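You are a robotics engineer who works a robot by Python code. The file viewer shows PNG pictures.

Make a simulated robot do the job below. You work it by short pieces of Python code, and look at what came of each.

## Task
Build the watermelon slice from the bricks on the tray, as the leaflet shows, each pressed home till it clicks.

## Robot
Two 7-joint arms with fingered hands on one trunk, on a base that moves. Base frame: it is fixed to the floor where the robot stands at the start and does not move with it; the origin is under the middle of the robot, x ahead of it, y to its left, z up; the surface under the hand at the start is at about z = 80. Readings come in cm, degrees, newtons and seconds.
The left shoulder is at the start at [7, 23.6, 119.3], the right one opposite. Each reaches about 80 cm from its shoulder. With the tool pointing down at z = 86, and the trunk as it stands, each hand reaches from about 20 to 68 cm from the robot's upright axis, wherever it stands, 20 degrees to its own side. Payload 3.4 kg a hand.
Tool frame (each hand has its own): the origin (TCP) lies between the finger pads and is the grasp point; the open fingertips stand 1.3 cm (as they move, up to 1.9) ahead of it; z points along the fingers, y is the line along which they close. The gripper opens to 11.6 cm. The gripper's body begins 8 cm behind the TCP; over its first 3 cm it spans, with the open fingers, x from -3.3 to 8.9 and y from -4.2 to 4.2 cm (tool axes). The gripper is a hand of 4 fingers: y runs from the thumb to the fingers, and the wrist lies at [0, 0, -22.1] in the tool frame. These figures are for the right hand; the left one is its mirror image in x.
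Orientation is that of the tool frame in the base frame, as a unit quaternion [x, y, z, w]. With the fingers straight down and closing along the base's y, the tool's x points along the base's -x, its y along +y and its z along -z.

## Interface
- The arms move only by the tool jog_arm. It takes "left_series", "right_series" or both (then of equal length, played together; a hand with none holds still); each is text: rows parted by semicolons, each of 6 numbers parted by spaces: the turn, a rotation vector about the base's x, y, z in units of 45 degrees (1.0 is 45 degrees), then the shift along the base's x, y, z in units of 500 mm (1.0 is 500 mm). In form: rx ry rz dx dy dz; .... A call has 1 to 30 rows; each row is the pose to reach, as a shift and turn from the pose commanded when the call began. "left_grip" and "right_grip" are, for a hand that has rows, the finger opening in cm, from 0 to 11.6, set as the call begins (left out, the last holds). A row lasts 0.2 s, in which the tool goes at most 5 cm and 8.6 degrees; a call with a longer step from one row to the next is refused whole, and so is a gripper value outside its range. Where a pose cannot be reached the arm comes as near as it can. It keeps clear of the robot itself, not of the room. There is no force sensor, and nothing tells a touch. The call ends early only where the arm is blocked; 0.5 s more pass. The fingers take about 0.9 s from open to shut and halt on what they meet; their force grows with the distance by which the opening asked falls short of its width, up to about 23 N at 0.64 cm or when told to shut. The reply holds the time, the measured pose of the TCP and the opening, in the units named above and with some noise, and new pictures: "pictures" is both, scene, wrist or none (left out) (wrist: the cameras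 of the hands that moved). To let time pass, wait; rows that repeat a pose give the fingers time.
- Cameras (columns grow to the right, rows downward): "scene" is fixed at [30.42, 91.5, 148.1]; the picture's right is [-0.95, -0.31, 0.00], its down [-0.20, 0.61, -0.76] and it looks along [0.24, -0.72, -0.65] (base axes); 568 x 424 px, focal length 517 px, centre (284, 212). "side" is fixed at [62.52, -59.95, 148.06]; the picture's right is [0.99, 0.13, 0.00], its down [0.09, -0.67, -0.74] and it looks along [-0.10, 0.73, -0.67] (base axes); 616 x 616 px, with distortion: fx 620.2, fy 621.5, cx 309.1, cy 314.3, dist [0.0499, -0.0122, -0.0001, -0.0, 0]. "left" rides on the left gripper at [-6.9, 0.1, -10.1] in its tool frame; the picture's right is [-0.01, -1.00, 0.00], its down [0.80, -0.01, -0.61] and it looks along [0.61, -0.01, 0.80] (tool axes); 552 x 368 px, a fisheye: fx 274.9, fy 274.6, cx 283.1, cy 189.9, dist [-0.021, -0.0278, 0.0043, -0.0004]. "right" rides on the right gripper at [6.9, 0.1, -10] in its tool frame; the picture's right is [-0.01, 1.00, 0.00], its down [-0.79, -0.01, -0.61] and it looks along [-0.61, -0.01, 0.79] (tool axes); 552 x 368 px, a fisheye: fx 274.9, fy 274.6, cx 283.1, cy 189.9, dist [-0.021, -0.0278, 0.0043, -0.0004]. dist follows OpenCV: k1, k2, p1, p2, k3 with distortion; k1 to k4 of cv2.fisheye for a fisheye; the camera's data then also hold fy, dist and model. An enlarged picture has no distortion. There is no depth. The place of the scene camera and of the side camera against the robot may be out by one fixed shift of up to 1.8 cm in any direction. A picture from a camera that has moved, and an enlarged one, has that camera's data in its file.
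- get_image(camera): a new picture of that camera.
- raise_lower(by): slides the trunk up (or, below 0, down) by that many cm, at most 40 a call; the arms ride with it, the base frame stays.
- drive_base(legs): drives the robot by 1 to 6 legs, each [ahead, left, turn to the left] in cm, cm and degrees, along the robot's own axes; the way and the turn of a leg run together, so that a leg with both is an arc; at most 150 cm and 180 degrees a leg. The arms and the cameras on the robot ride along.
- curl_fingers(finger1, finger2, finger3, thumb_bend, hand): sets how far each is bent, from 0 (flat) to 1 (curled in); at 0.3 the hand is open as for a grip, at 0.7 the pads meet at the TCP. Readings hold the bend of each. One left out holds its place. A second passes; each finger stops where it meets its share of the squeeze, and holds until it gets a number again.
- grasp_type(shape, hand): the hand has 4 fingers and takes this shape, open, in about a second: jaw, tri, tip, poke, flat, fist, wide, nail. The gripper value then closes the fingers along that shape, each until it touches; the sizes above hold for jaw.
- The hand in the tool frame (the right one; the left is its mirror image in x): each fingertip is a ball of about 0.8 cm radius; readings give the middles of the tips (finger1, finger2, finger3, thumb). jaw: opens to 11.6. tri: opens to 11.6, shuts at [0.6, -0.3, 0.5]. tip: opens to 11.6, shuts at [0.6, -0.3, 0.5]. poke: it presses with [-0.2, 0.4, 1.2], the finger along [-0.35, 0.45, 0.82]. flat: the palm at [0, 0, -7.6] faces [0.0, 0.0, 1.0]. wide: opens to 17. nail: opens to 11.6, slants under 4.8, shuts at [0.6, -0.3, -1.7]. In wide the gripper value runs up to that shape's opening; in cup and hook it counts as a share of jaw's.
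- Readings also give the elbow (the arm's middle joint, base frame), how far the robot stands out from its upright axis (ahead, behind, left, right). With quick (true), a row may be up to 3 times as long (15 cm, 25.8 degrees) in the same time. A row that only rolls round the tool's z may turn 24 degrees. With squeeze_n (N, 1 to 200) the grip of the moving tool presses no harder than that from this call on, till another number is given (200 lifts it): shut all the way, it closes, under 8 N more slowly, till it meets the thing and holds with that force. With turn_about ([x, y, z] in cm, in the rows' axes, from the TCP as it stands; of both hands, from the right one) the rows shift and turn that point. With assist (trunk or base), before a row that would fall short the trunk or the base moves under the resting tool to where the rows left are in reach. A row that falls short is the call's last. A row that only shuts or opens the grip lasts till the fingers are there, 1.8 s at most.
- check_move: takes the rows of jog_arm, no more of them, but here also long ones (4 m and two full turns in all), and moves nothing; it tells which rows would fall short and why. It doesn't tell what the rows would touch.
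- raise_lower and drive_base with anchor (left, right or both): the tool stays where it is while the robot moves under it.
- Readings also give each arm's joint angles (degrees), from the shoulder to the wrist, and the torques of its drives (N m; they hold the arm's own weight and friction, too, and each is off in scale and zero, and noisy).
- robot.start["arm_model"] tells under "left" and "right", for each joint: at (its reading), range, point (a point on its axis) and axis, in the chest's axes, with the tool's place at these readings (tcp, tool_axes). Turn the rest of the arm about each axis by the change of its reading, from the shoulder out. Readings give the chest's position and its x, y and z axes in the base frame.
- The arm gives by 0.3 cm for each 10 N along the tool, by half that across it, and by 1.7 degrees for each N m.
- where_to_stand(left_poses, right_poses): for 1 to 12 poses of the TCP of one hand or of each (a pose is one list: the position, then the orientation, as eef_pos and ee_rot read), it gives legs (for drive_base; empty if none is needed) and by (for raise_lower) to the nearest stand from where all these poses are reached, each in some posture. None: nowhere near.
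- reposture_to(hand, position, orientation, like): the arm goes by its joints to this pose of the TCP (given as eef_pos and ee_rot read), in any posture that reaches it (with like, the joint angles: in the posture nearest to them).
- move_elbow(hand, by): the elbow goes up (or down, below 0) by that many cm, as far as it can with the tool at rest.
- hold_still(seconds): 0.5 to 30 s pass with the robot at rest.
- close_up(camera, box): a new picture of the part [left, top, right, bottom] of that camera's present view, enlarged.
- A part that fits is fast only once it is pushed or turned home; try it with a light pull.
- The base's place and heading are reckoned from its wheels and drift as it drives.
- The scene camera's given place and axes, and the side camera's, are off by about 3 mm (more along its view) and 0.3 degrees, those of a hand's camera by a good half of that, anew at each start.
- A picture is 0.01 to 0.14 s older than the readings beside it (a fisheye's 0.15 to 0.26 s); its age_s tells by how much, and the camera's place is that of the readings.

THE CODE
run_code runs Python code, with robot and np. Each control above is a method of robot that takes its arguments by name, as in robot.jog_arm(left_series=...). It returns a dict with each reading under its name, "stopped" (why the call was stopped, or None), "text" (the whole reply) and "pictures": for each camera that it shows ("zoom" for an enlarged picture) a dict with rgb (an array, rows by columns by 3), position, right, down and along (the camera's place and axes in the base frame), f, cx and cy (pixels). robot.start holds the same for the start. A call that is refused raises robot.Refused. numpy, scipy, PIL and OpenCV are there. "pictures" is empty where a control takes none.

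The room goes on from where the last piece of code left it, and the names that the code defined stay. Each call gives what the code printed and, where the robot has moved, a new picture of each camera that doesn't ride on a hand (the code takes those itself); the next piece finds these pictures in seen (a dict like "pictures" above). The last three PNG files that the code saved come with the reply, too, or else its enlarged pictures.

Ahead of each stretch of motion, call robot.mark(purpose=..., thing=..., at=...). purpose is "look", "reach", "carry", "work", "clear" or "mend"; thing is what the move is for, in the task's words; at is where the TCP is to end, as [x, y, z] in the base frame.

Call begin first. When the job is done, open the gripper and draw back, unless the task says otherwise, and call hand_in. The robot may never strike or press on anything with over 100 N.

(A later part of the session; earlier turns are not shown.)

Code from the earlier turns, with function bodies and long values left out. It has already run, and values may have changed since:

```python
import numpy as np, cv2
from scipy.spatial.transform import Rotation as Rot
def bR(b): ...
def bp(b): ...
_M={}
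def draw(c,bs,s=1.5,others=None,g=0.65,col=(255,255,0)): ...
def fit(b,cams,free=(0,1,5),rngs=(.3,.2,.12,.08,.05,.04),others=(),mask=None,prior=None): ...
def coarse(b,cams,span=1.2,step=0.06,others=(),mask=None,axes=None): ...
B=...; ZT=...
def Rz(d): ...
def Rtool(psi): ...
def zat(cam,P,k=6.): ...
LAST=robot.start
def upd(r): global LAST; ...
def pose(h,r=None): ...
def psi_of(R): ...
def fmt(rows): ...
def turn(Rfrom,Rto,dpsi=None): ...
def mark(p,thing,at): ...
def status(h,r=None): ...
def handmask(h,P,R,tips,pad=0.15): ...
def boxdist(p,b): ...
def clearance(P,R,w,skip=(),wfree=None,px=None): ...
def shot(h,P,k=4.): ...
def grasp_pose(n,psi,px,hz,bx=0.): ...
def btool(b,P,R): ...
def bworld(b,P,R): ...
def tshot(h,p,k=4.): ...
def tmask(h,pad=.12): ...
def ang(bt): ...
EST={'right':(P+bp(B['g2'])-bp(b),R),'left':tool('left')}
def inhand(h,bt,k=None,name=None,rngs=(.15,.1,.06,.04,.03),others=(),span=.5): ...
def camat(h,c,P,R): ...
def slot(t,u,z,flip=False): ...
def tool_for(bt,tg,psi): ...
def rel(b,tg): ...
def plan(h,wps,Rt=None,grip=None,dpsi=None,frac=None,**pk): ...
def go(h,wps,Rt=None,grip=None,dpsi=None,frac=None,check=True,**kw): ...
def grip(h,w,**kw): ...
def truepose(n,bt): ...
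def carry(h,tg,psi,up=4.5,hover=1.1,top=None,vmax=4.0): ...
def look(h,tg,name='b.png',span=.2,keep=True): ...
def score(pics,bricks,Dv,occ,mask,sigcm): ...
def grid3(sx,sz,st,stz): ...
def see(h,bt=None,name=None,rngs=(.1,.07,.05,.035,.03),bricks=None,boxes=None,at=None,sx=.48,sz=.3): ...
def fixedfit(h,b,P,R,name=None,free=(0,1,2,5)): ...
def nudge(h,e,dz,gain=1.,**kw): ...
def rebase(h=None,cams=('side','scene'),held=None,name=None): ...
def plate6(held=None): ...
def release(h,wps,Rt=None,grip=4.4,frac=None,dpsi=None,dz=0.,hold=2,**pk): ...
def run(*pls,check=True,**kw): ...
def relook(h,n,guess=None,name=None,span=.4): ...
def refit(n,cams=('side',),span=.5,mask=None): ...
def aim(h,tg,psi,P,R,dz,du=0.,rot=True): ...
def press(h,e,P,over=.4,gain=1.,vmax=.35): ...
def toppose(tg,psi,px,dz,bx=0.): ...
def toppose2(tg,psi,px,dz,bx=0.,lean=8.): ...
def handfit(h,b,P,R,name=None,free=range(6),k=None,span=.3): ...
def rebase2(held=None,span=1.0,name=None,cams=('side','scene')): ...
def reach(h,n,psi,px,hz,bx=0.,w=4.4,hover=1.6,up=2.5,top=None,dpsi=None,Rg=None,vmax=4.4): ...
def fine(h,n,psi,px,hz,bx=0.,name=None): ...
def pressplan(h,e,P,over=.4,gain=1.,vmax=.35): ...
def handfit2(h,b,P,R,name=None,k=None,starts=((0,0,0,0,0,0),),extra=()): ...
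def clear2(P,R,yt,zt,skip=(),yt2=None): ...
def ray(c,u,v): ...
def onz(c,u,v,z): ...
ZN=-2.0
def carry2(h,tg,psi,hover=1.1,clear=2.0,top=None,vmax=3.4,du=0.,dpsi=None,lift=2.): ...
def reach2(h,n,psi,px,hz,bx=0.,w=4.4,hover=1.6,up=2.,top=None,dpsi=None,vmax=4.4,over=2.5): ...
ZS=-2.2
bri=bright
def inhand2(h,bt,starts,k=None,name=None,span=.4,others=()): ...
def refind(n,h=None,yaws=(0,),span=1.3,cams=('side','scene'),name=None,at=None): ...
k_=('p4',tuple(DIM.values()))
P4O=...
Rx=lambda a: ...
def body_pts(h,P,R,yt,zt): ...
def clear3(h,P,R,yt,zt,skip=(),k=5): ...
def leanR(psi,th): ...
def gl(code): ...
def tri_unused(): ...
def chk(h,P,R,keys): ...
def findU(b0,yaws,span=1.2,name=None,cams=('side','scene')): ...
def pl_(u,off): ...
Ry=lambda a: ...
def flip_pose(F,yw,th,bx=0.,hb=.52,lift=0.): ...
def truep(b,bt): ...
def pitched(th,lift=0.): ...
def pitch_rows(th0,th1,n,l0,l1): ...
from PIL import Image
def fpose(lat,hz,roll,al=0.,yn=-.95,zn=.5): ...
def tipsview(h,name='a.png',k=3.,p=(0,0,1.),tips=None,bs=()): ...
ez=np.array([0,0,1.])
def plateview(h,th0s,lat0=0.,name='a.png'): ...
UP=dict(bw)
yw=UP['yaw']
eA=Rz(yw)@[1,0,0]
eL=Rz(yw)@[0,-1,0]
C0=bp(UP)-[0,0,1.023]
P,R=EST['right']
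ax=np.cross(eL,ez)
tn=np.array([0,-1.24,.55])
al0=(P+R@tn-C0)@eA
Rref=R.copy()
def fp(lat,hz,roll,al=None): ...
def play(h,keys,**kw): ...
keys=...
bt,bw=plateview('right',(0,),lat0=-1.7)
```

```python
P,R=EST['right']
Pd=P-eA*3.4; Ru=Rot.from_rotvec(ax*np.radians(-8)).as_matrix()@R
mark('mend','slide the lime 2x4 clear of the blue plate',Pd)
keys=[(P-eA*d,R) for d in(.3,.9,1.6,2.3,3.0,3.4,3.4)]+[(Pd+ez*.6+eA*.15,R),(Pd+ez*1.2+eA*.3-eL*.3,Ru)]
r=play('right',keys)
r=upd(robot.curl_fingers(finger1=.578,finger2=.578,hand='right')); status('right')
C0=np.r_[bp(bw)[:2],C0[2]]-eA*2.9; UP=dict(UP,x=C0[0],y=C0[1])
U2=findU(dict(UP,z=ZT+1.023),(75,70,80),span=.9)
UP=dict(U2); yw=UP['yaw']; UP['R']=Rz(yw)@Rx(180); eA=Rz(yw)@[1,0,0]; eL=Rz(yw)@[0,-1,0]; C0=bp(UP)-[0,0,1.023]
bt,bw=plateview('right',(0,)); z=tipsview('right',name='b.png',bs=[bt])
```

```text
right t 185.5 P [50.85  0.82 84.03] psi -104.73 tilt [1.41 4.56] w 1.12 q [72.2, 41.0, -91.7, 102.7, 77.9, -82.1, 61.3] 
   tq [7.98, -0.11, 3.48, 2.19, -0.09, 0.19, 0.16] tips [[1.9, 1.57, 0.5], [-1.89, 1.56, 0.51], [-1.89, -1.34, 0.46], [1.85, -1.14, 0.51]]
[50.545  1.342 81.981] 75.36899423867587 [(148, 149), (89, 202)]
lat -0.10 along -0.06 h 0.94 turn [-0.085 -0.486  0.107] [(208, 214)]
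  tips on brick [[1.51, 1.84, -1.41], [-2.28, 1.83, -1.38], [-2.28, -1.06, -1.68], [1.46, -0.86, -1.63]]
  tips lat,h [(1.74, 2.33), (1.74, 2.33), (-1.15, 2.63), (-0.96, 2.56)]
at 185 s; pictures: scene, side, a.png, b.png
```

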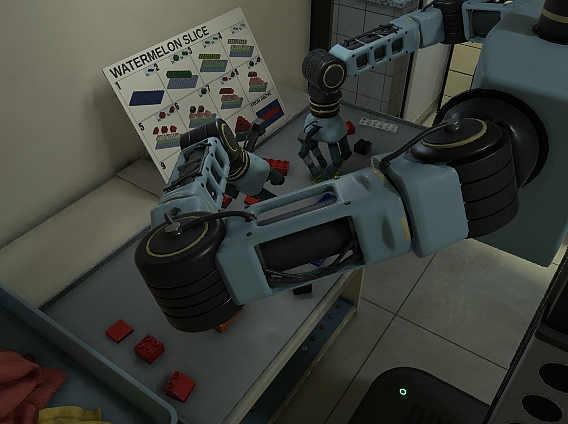

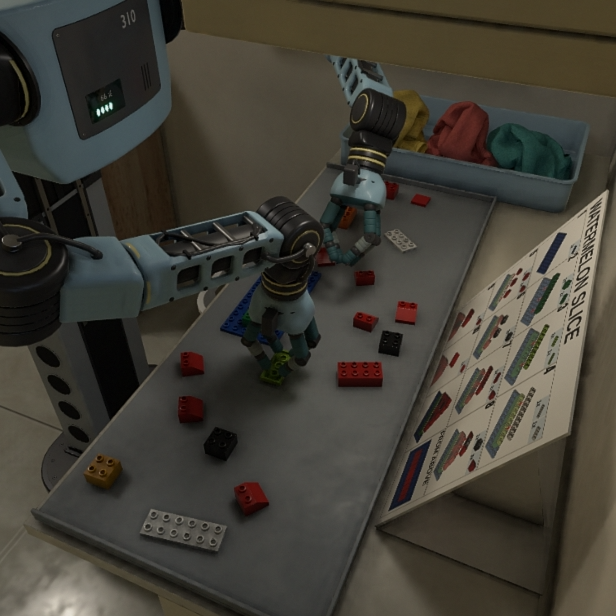

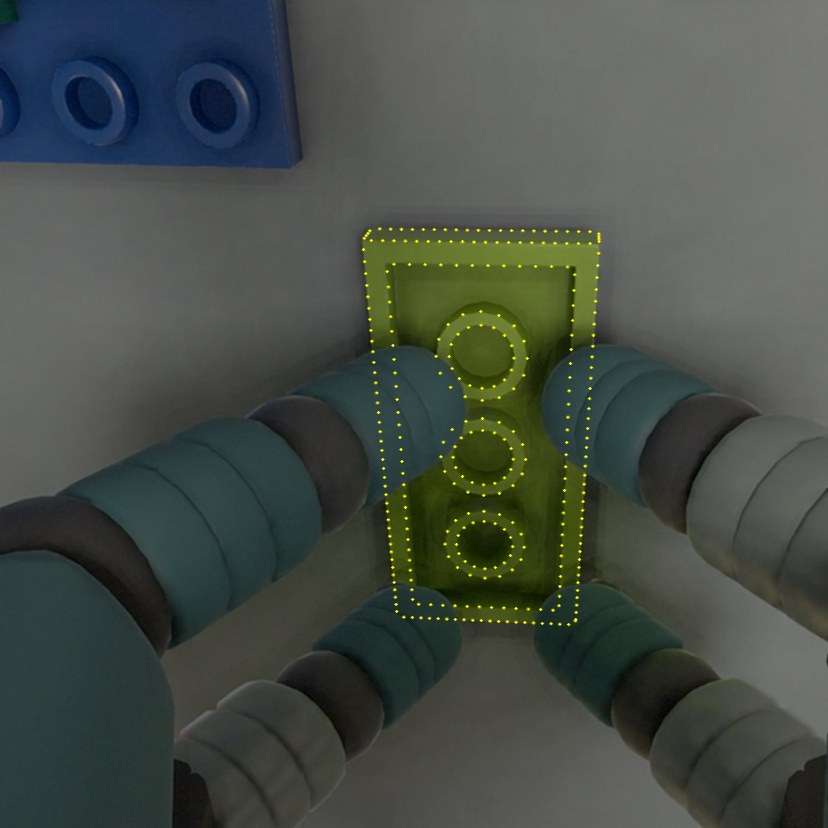

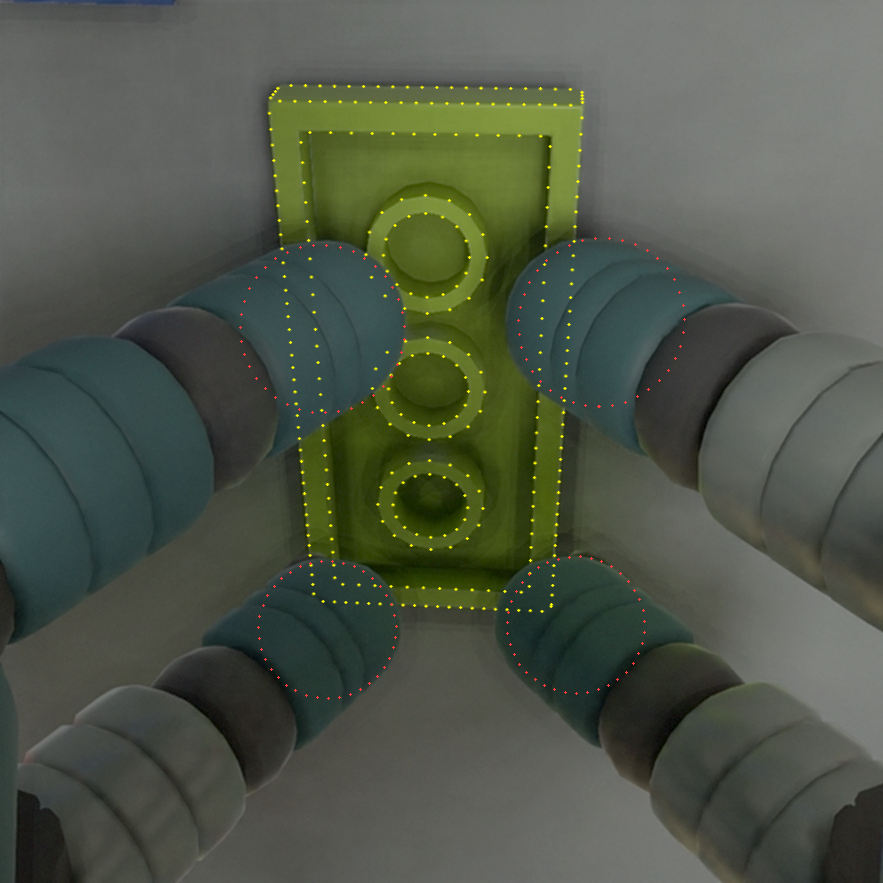

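```python
UP=dict(bw); yw=UP['yaw']; UP['R']=Rz(yw)@Rx(180); eA=Rz(yw)@[1,0,0]; eL=Rz(yw)@[0,-1,0]; C0=bp(UP)-[0,0,1.023]; ax=np.cross(eL,ez)
tn=np.array([0,-1.24,.49])
def fp(lat,hz,roll,al=0.):
    Rk=Rot.from_rotvec(ax*np.radians(roll)).as_matrix()@Rtool(yw-180-1.)
    return C0+eL*lat+eA*al+ez*hz-Rk@tn,Rk
P,R=EST['right']; k1_=fp(-1.21,2.5,-7)
keys=[(P+(k1_[0]-P)*f,Rot.from_rotvec(np.radians(turn(R,k1_[1]))*f).as_matrix()@R) for f in(.3,.7,1.)]
mark('mend','tip the lime 2x4 up on its long edge',k1_[0])
r=play('right',keys); status('right'); print(r['right_bend'])
bt,bw=plateview('right',(0,)); z=tipsview('right',name='a.png',bs=[bt])
```

```text
right t 186.7 P [50.81  1.37 83.8 ] psi -105.64 tilt [1.8  6.55] w 1.94 q [71.8, 39.8, -91.5, 101.1, 79.4, -83.0, 61.6] 
   tq [7.85, -0.55, 3.37, 2.22, -0.02, 0.12, 0.23] tips [[1.91, 2.25, 0.43], [-1.85, 2.27, 0.32], [-1.89, -1.34, 0.46], [1.85, -1.14, 0.51]]
[0.59, 0.6, 0.67, 0.68]
lat 0.08 along 0.03 h 0.97 turn [-0.43  -0.363 -0.096] [(238, 242)]
  tips on brick [[1.82, 2.21, -1.1], [-1.94, 2.18, -1.19], [-1.93, -1.42, -1.47], [1.81, -1.17, -1.41]]
  tips lat,h [(2.29, 2.13), (2.26, 2.24), (-1.34, 2.55), (-1.08, 2.46)]
at 187 s; pictures: scene, side, a.png
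```

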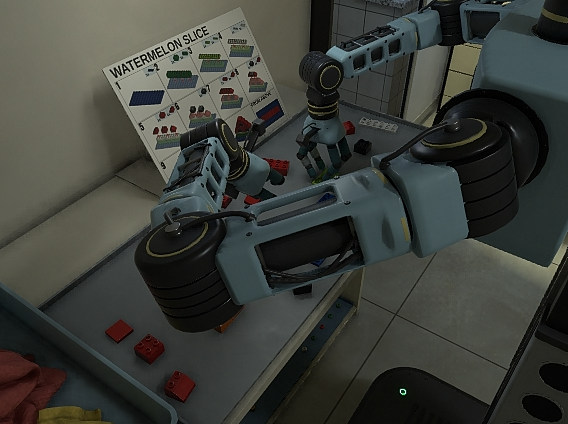

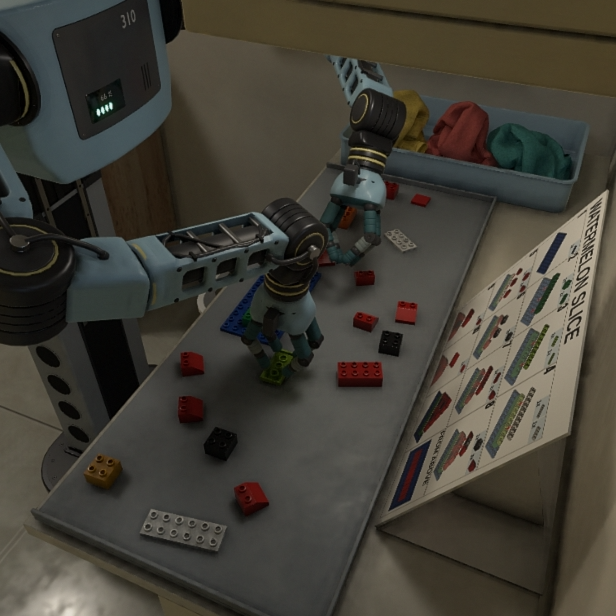

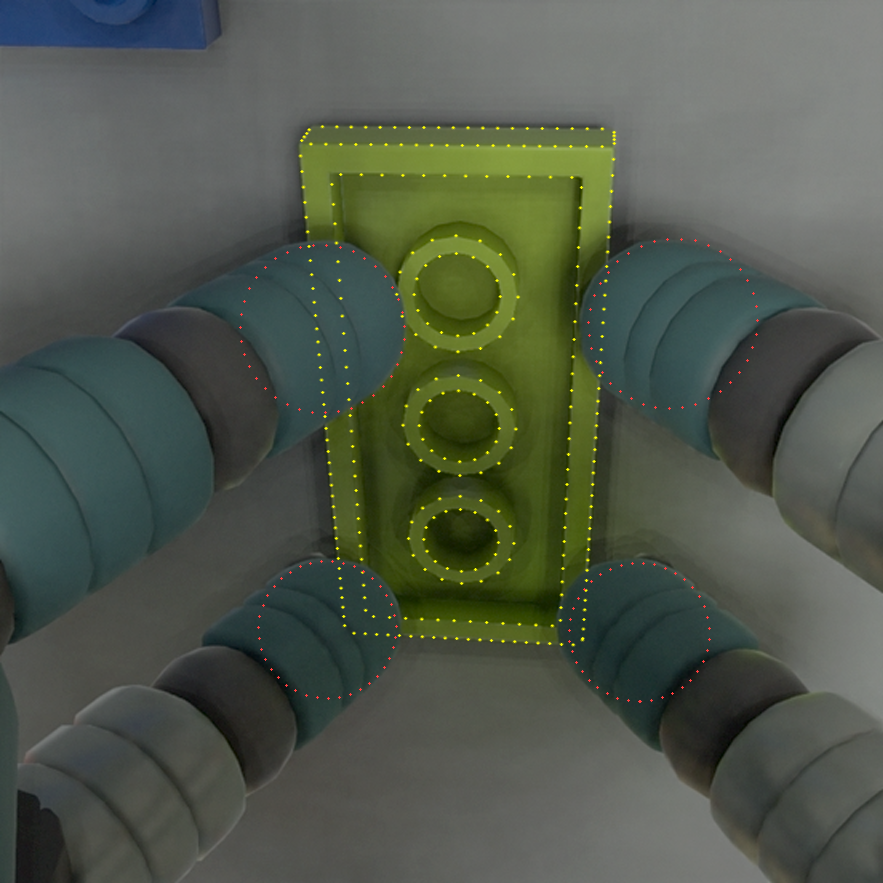

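```python
UP=dict(bw); UP['R']=Rz(yw)@Rx(180); C0=bp(UP)-[0,0,1.023]
keys=[fp(*k) for k in[(-1.21,2.35,-8),(-1.21,2.05,-9.3),(-1.21,1.75,-10),(-1.21,1.6,-10),(-1.48,1.55,-9.3),(-1.86,1.44,-7.5),(-2.2,1.27,-3),(-2.35,1.22,1)]]
for Pk,Rk in keys: print(((Pk+Rk@np.array([0,2.6,.42])-C0)@np.c_[eL,ez]).round(2),end=' ')
mark('mend','tip the lime 2x4 up on its long edge',keys[-1][0])
r=play('right',keys,squeeze_n=10); status('right')
bt,bw=plateview('right',(0,15,30,45,60))
bri(zat('side',C0+ez,6),2.,900).save('b.png')
```

```text
[2.6  1.88] [2.59 1.5 ] [2.58 1.15] [2.58 1.  ] [2.32 1.  ] [1.96 1.01] [1.64 1.14] [1.49 1.36] right t 188.8 P [49.56  1.55 82.74] psi -105.52 tilt [-0.08 -1.22] w 2.29 q [71.8, 43.8, -95.1, 110.7, 69.9, -77.7, 69.0] 
   tq [6.44, 0.69, 3.41, 2.93, -0.24, 0.34, 0.21] tips [[1.88, 2.71, 0.45], [-1.91, 2.69, 0.44], [-1.94, -1.27, 0.45], [1.85, -1.14, 0.51]]
lat -0.98 along 0.06 h 1.44 turn [41.956 -0.462 -0.194] [(285, 313)]
  tips on brick [[1.77, 1.83, 1.85], [-2.02, 1.78, 1.82], [-2.0, -1.22, -0.77], [1.78, -1.11, -0.62]]
  tips lat,h [(1.63, 1.33), (1.54, 1.34), (-2.41, 1.26), (-2.22, 1.2)]
at 189 s; pictures: scene, side, a.png, b.png
```

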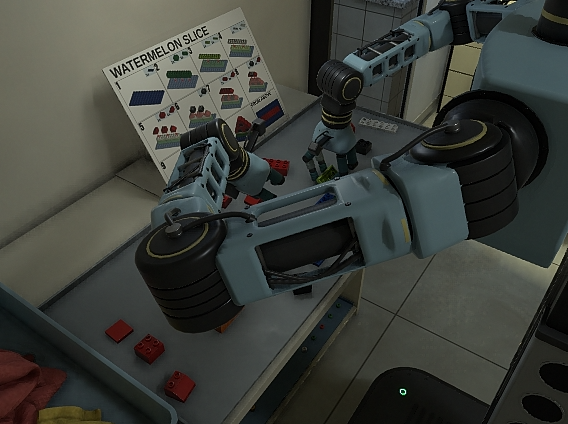

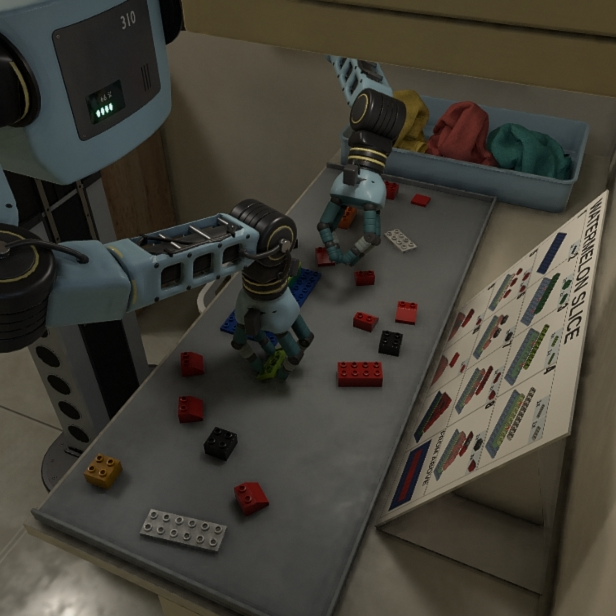

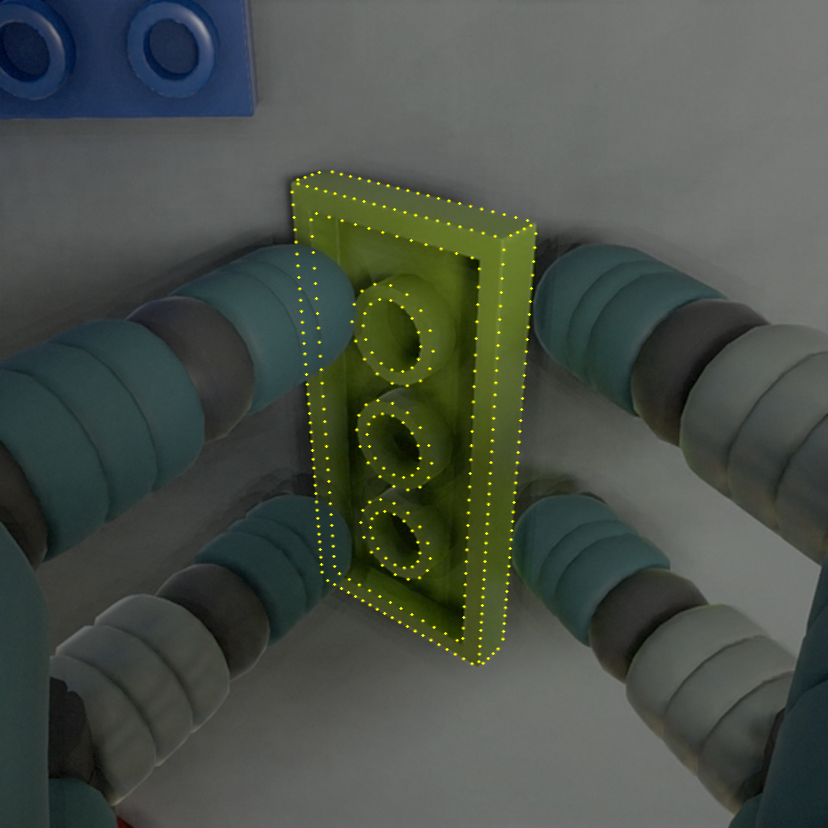

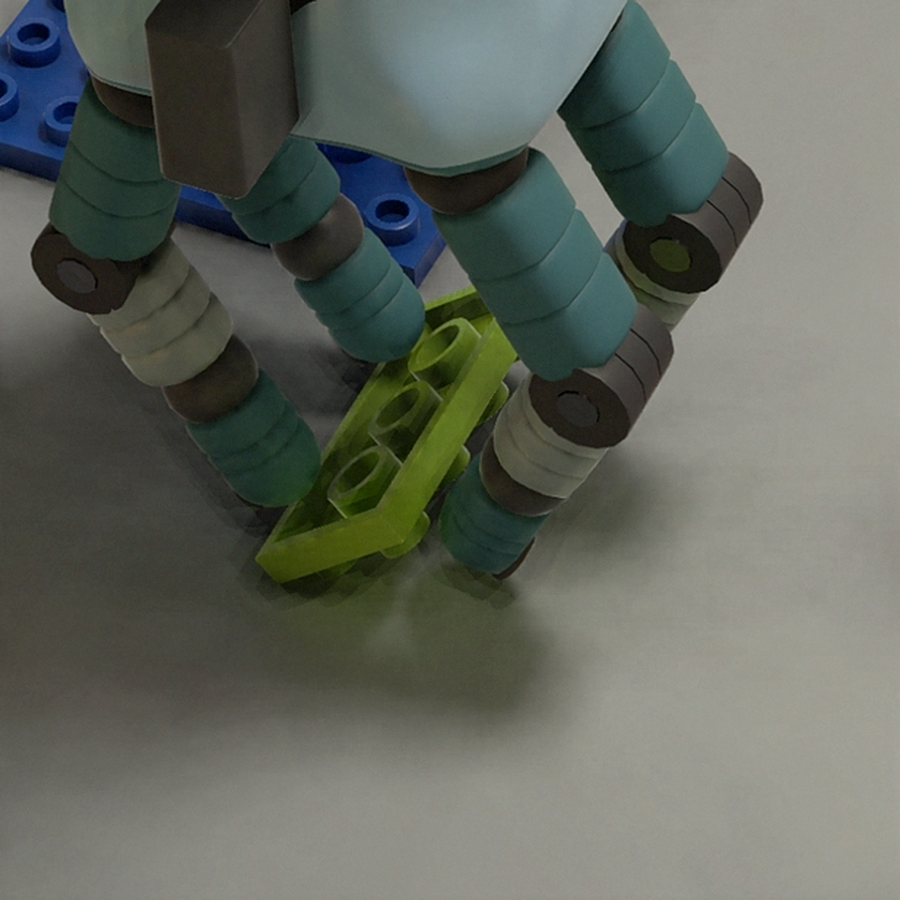

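```python
mark('mend','stand the lime 2x4 up between the fingers',fp(-3.0,1.35,5)[0])
r=upd(robot.curl_fingers(finger1=.69,finger2=.69,hand='right')); status('right'); print(r['right_bend'])
bt,bw=plateview('right',(30,45,60,75),lat0=0.)
```

```text
right t 190.2 P [49.55  1.77 82.71] psi -105.36 tilt [ 0.01 -1.15] w 1.27 q [71.7, 43.8, -95.1, 110.7, 70.0, -77.7, 69.0] 
   tq [6.88, 1.2, 3.36, 1.47, -0.37, 0.24, 0.17] tips [[1.92, 1.74, 0.58], [-1.95, 1.65, 0.61], [-1.94, -1.27, 0.45], [1.85, -1.14, 0.51]]
[0.64, 0.64, 0.67, 0.68]
lat -1.28 along 0.02 h 1.49 turn [54.109 -0.547 -0.132] [(265, 299)]
  tips on brick [[1.86, 0.85, 1.77], [-2.01, 0.72, 1.7], [-1.96, -0.9, -0.74], [1.82, -0.82, -0.58]]
  tips lat,h [(0.66, 1.18), (0.51, 1.15), (-2.41, 1.26), (-2.22, 1.2)]
at 190 s; pictures: scene, side, a.png
```

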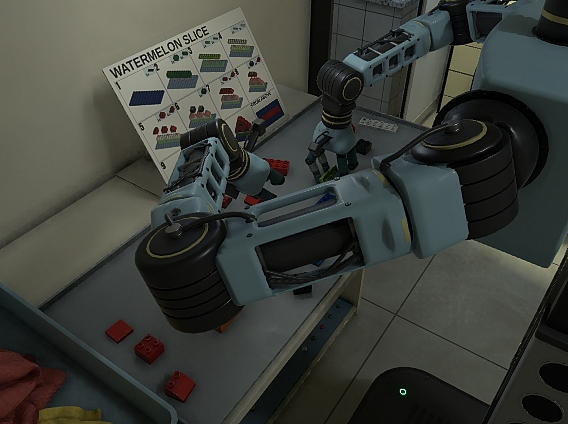

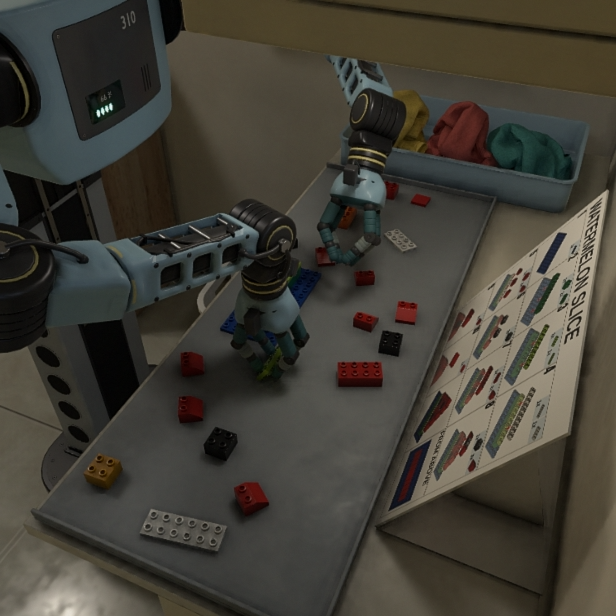

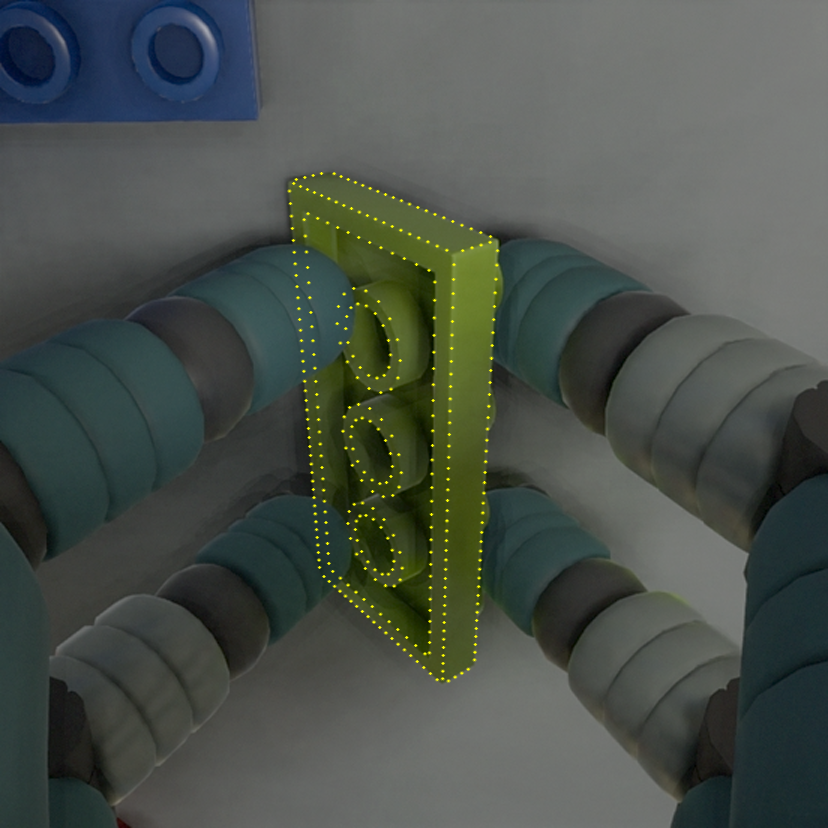

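```python
keys=[fp(*k) for k in[(-2.45,1.28,2),(-2.65,1.36,4.5),(-2.9,1.42,9),(-3.2,1.42,15),(-3.5,1.36,21),(-3.7,1.3,26)]]
chk('right',*EST['right'],keys)
mark('mend','turn the lime 2x4 over',keys[-1][0])
r=play('right',keys); status('right')
def plateview2(h,th0s,lat,hz,name='a.png'):
    P,R=EST[h]; out=[]; c=C0+eL*lat+ez*hz; z=tshot(h,R.T@(c-P),2.6); m=tmask(h)
    for th in th0s:
        Q=Rot.from_rotvec(ax*np.radians(th)).as_matrix()@bR(UP); o=c-Q@[0,0,.3]
        b=btool(dict(t='p4',x=o[0],y=o[1],z=o[2],R=Q,yaw=0.),P,R)
        out.append(fit(coarse(b,[z],span=.7,step=.06,mask=m),[z],free=range(6),mask=m,rngs=(.2,.15,.1,.06,.04,.03),prior=(.5,.5,.5,8,8,8)))
    b=max(out,key=lambda g:g['q'][0][0]/max(g['q'][0][1],60)); w=bworld(b,P,R); Rw=bR(w)
    print('lat %.2f along %.2f h %.2f'%((bp(w)-C0)@eL,(bp(w)-C0)@eA,bp(w)[2]-C0[2]),'turn',np.degrees(Rot.from_matrix(Rw@bR(UP).T).as_rotvec())@np.c_[ax,eL,ez],b['q'])
    print('  tips on brick',[(bR(b).T@(np.array(t)-bp(b))).round(2).tolist() for t in LAST[h+'_fingertips']])
    Image.fromarray(draw(z,[b],1.5)).save(name); return b,w
bt,bw=plateview2('right',(85,100,110,120),-2.7,1.5)
bri(zat('side',C0+ez-eL*3,6),2.,900).save('b.png')
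```

```text
every row is in reach
right fingertips at the last pose, as now bent (base frame): [[50.0, 3.5, 83.4], [48.9, -0.2, 83.4], [46.5, 0.5, 82.3], [47.7, 4.1, 82.3]]
right t 192.1 P [47.91  2.15 83.28] psi -105.28 tilt [ -6.32 -25.62] w 0.63 q [66.5, 51.1, -101.8, 131.3, 31.3, -76.4, 90.6] 
   tq [5.35, 1.27, 2.37, 3.78, -0.59, 0.34, 0.22] tips [[1.94, 0.99, 0.5], [-1.9, 0.95, 0.52], [-1.92, -1.36, 0.57], [1.85, -1.14, 0.51]]
lat -3.00 along 0.13 h 1.60 turn [125.486  -1.932  -0.602] [(194, 262)]
  tips on brick [[1.8, -0.19, 1.45], [-2.03, -0.27, 1.41], [-2.07, 0.07, -0.87], [1.7, 0.16, -0.66]]
at 192 s; pictures: scene, side, a.png, b.png
```

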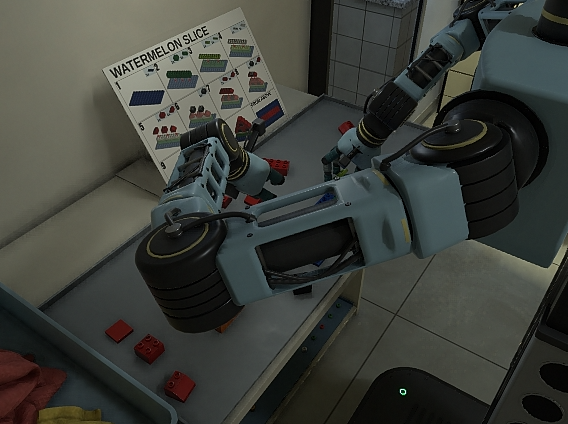

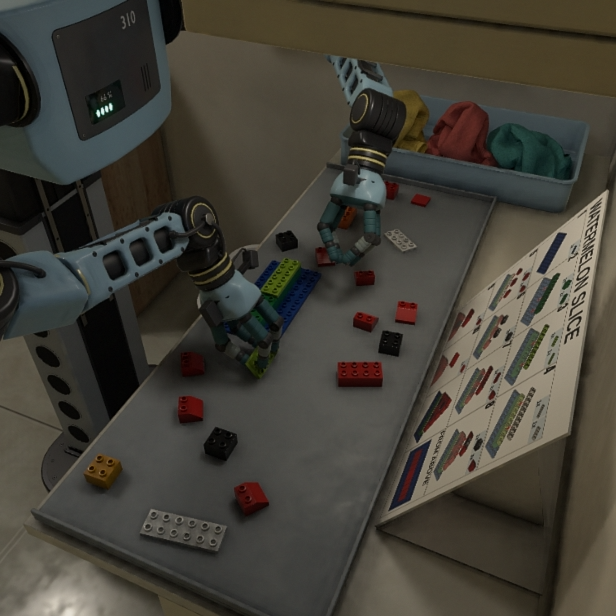

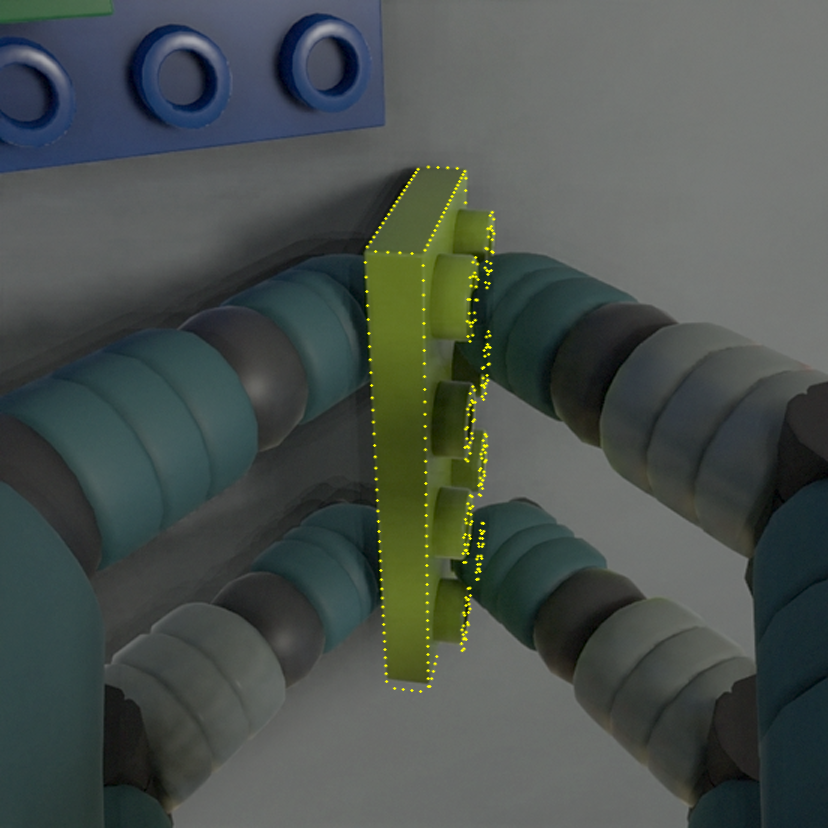

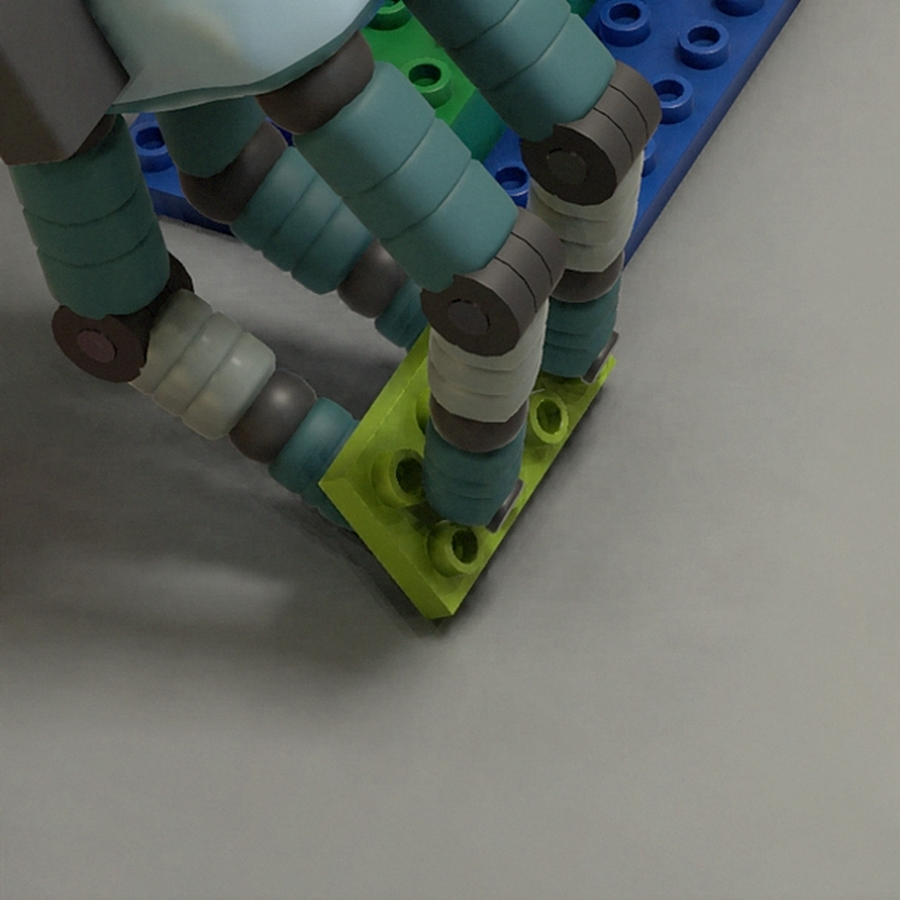

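```python
P,R=EST['right']
Rv=Rtool(yw-180); Pv=C0-eL*3.8+ez*2.7
def mixR(Ra,Rb,f): return Rot.from_rotvec(np.radians(turn(Ra,Rb))*f).as_matrix()@Ra
keys=[(P-eL*.5+ez*.15,R),(P-eL*1.1+ez*.45,R),(P-eL*1.6+ez*.8,R),(P-eL*1.8+ez*1.0,mixR(R,Rv,.15)),(P-eL*1.7+ez*1.0,mixR(R,Rv,.42)),((P-eL*1.5+ez*1.0+Pv)/2,mixR(R,Rv,.7)),(Pv+ez*.1,mixR(R,Rv,.92)),(Pv,Rv)]
chk('right',P,R,keys)
mark('mend','lay the lime 2x4 down, studs up',Pv)
r=play('right',keys,right_grip=4.4); status('right'); print(r['right_shape'])
bri(zat('side',C0+ez-eL*3,6),2.,900).save('b.png')
```

```text
every row is in reach
right fingertips at the last pose, as now bent (base frame): [[48.4, 3.9, 83.2], [47.5, 0.3, 83.2], [45.2, 0.8, 83.2], [46.4, 4.5, 83.2]]
right t 194.0 P [47.    2.48 83.74] psi -104.54 tilt [ 0.14 -0.18] w 4.35 q [72.0, 46.1, -94.9, 116.9, 70.4, -79.7, 71.6] 
   tq [6.14, 0.32, 3.32, 2.02, -0.05, 0.18, 0.08] tips [[1.87, 2.66, -1.49], [-1.92, 2.66, -1.56], [-1.85, -2.79, -1.5], [1.87, -2.7, -1.47]]
nail
at 194 s; pictures: scene, side, b.png
```

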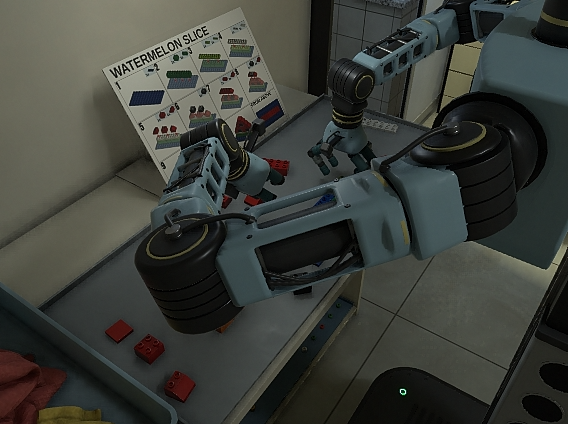

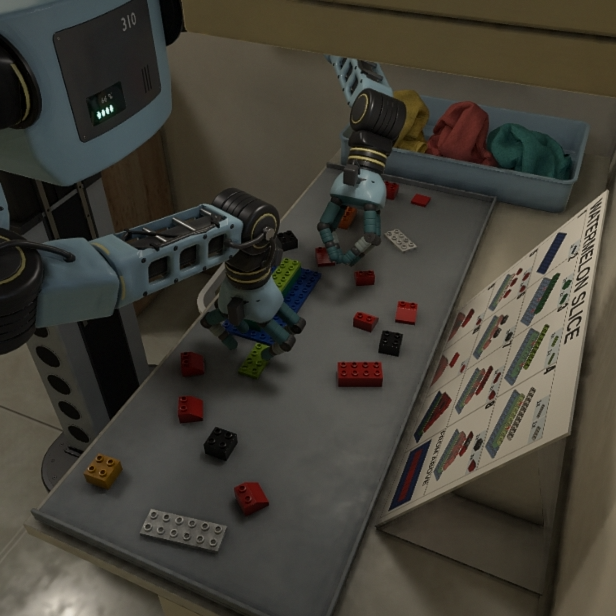

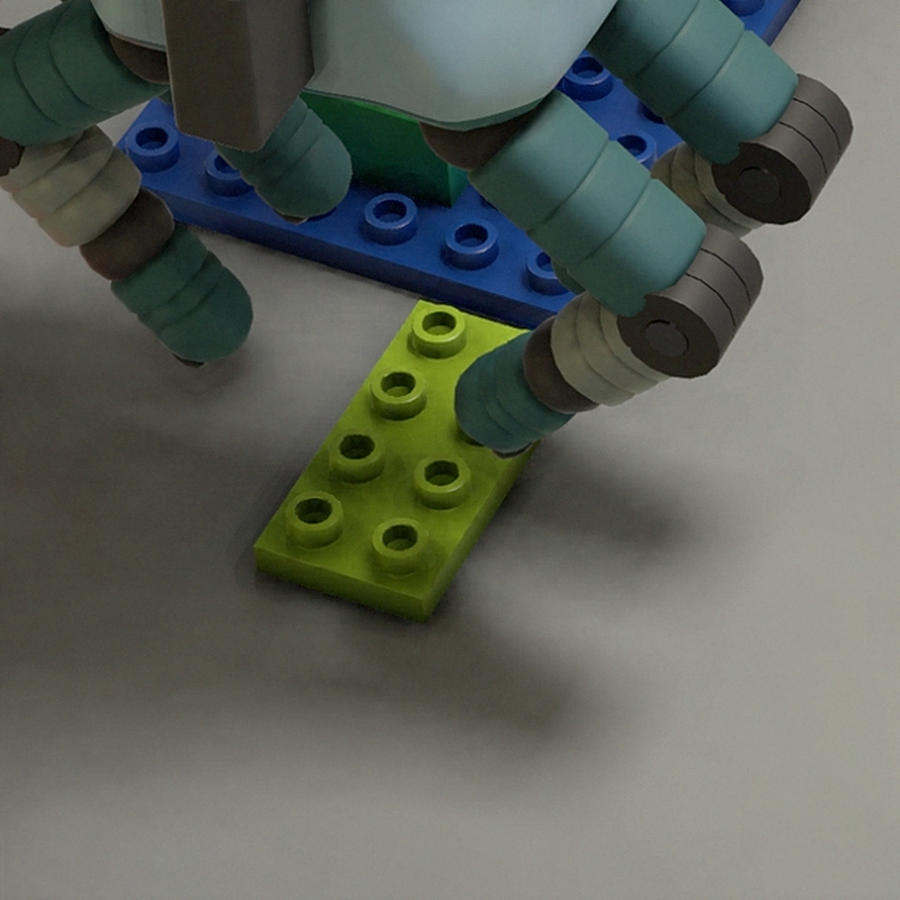

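```python
print([k for k in _M], k_)
_M[k_]=P4O
c=C0-eL*3.7
ms=[handmask(a,*pose(a),LAST[a+'_fingertips'],.35) for a in('left','right')]; m=lambda Pw,o: ms[0](Pw,o)|ms[1](Pw,o)
zs_=[zat(c_,c) for c_ in('side','scene')]
b=dict(t='p4',x=c[0],y=c[1],z=ZT,yaw=yw)
b=fit(coarse(b,zs_[:1],span=1.,step=.08,mask=m),zs_,free=(0,1,5),rngs=(.2,.15,.1,.06,.04),mask=m,others=[B['base']]); print(b)
B['l4']=b
rebase2(span=.4)
Pg,Rg=fine('right','l4',b['yaw']-180,0,0,name='a.png')
print(Pg,EST['right'][0],psi_of(Rg),ZN,ZS)
```

```text
[('slope', (0.01, 0.47, 0.29, 0.38, 0.64, 1.92, 0.64)), ('p6', (0.01, 0.47, 0.29, 0.38, 0.64, 1.92, 0.64)), ('base', (0.01, 0.47, 0.29, 0.38, 0.64, 1.92, 0.64)), ('b2', (0.01, 0.47, 0.29, 0.38, 0.64, 1.92, 0.64)), ('b4', (0.01, 0.47, 0.29, 0.38, 0.64, 1.92, 0.64)), ('p4', (0.01, 0.47, 0.29, 0.38, 0.64, 1.92, 0.64)), ('tile', (0.01, 0.47, 0.29, 0.38, 0.64, 1.92, 0.64)), ('slope', (0.029, 0.457, 0.29, 0.419, 0.679, 1.887, 0.603)), ('b2', (0.029, 0.457, 0.29, 0.419, 0.679, 1.887, 0.603)), ('p6', (0.029, 0.457, 0.29, 0.419, 0.679, 1.887, 0.603)), ('b4', (0.029, 0.457, 0.29, 0.419, 0.679, 1.887, 0.603)), ('p4', (0.029, 0.457, 0.29, 0.419, 0.679, 1.887, 0.603)), ('tile', (0.029, 0.457, 0.29, 0.419, 0.679, 1.887, 0.603)), ('base', (0.029, 0.457, 0.29, 0.419, 0.679, 1.887, 0.603)), ('p6', (0.029, 0.457, 0.29, 0.42, 0.677, 1.885, 0.603)), ('b2', (0.029, 0.457, 0.29, 0.42, 0.677, 1.885, 0.603)), ('slope', (0.029, 0.457, 0.29, 0.42, 0.677, 1.885, 0.603)), ('b4', (0.029, 0.457, 0.29, 0.42, 0.677, 1.885, 0.603)), ('p4', (0.029, 0.457, 0.29, 0.42, 0.677, 1.885, 0.603)), ('tile', (0.029, 0.457, 0.29, 0.42, 0.677, 1.885, 0.603)), ('base', (0.029, 0.457, 0.29, 0.42, 0.677, 1.885, 0.603))] ('p4', (0.029, 0.457, 0.29, 0.42, 0.677, 1.885, 0.603))
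{'t': 'p4', 'x': np.float64(47.03735411856046), 'y': np.float64(2.4284785063715097), 'z': np.float64(80.95826827239769), 'yaw': np.float64(75.1555414139248), 'q': [(258, 277), (63, 267)]}
 plate moved [-0.011 -0.006  0.   ] -0.01 [(470, 500), (251, 1528)]
 held [0.078 0.118 2.763] [ 0.53 -0.2   0.11] [(331, 334)]
 true-est [0.04 0.11 0.12] [ 0.06 -0.56 -0.21] read [0.16 0.21 0.14]
[47.037  2.428 81.458] [46.876  2.38  83.72 ] -104.8444585860752 -2.0 -2.2
at 194 s; pictures: a.png
```

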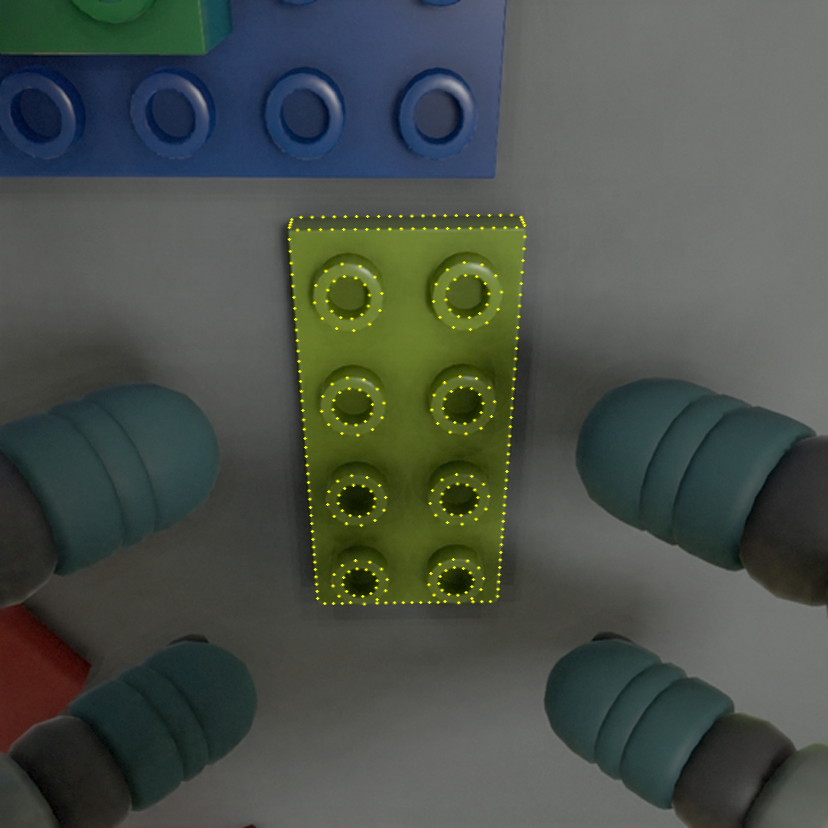

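```python
def nailpose(n,psi,hz=.78,bx=0.,zt=-1.5,px=0.):
    b=B[n]; R=Rtool(psi); return bp(b)+bR(b)@[bx,0,0]+[0,0,hz]-R@np.array([px,0,zt]),R
Pg,Rg=nailpose('l4',B['l4']['yaw']-180)
mark('reach','lime 2x4 plate',Pg)
r=go('right',[Pg+[0,0,1.5],Pg],Rg,vmax=1.3,rnd=.5)
bt=inhand2('right',btool(B['l4'],*EST['right']),[(0,0,0)],name='a.png')
```

```text
right 4 rows t=195.2 read-est [0.1  0.04 0.1 ] [ 0.14 -0.18  0.14] w 4.36
 held [ 0.019  0.089 -0.464] [-0.04 -0.25  0.14] [(323, 330)]
  tips on brick [[1.85, -2.57, 1.03], [-1.94, -2.58, 1.09], [-1.88, 2.87, 1.03], [1.84, 2.79, 1.02]]
at 195 s; pictures: scene, side, a.png
```

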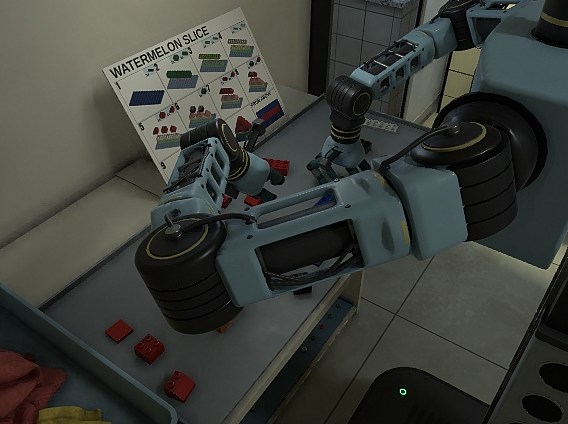

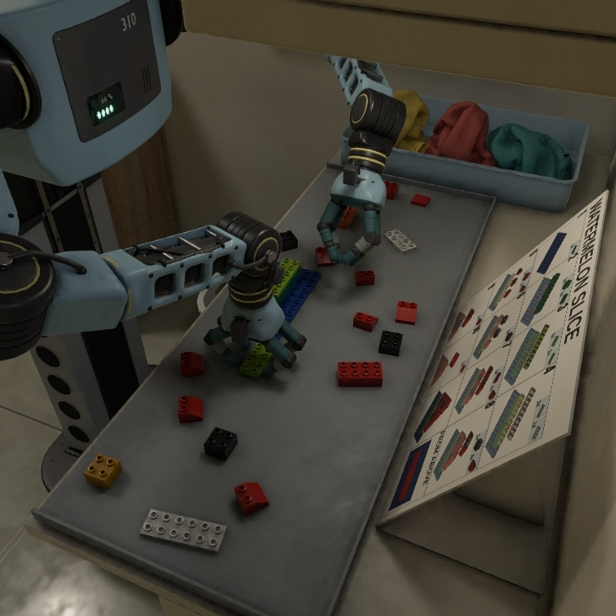

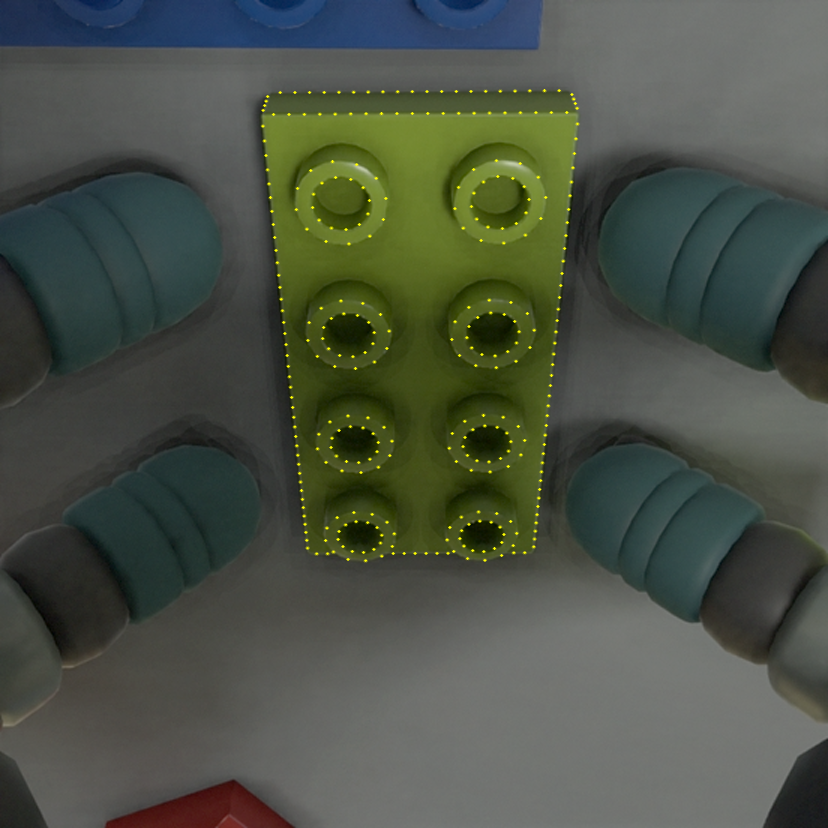

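```python
status('right')
bri(zat('side',bp(B['l4'])+ez,6),2.5,1200).save('b.png')
z=tipsview('right',name='a.png',bs=[bt],p=(0,0,-1.))
```

```text
right t 195.2 P [47.14  2.47 80.34] psi -104.70 tilt [ 0.14 -0.18] w 4.36 q [69.7, 44.4, -98.1, 113.1, 67.1, -75.6, 71.3] 
   tq [6.22, 1.03, 2.64, 2.63, -0.25, 0.25, 0.13] tips [[1.87, 2.66, -1.49], [-1.92, 2.66, -1.56], [-1.85, -2.79, -1.5], [1.87, -2.7, -1.47]]
at 195 s; pictures: b.png, a.png
```

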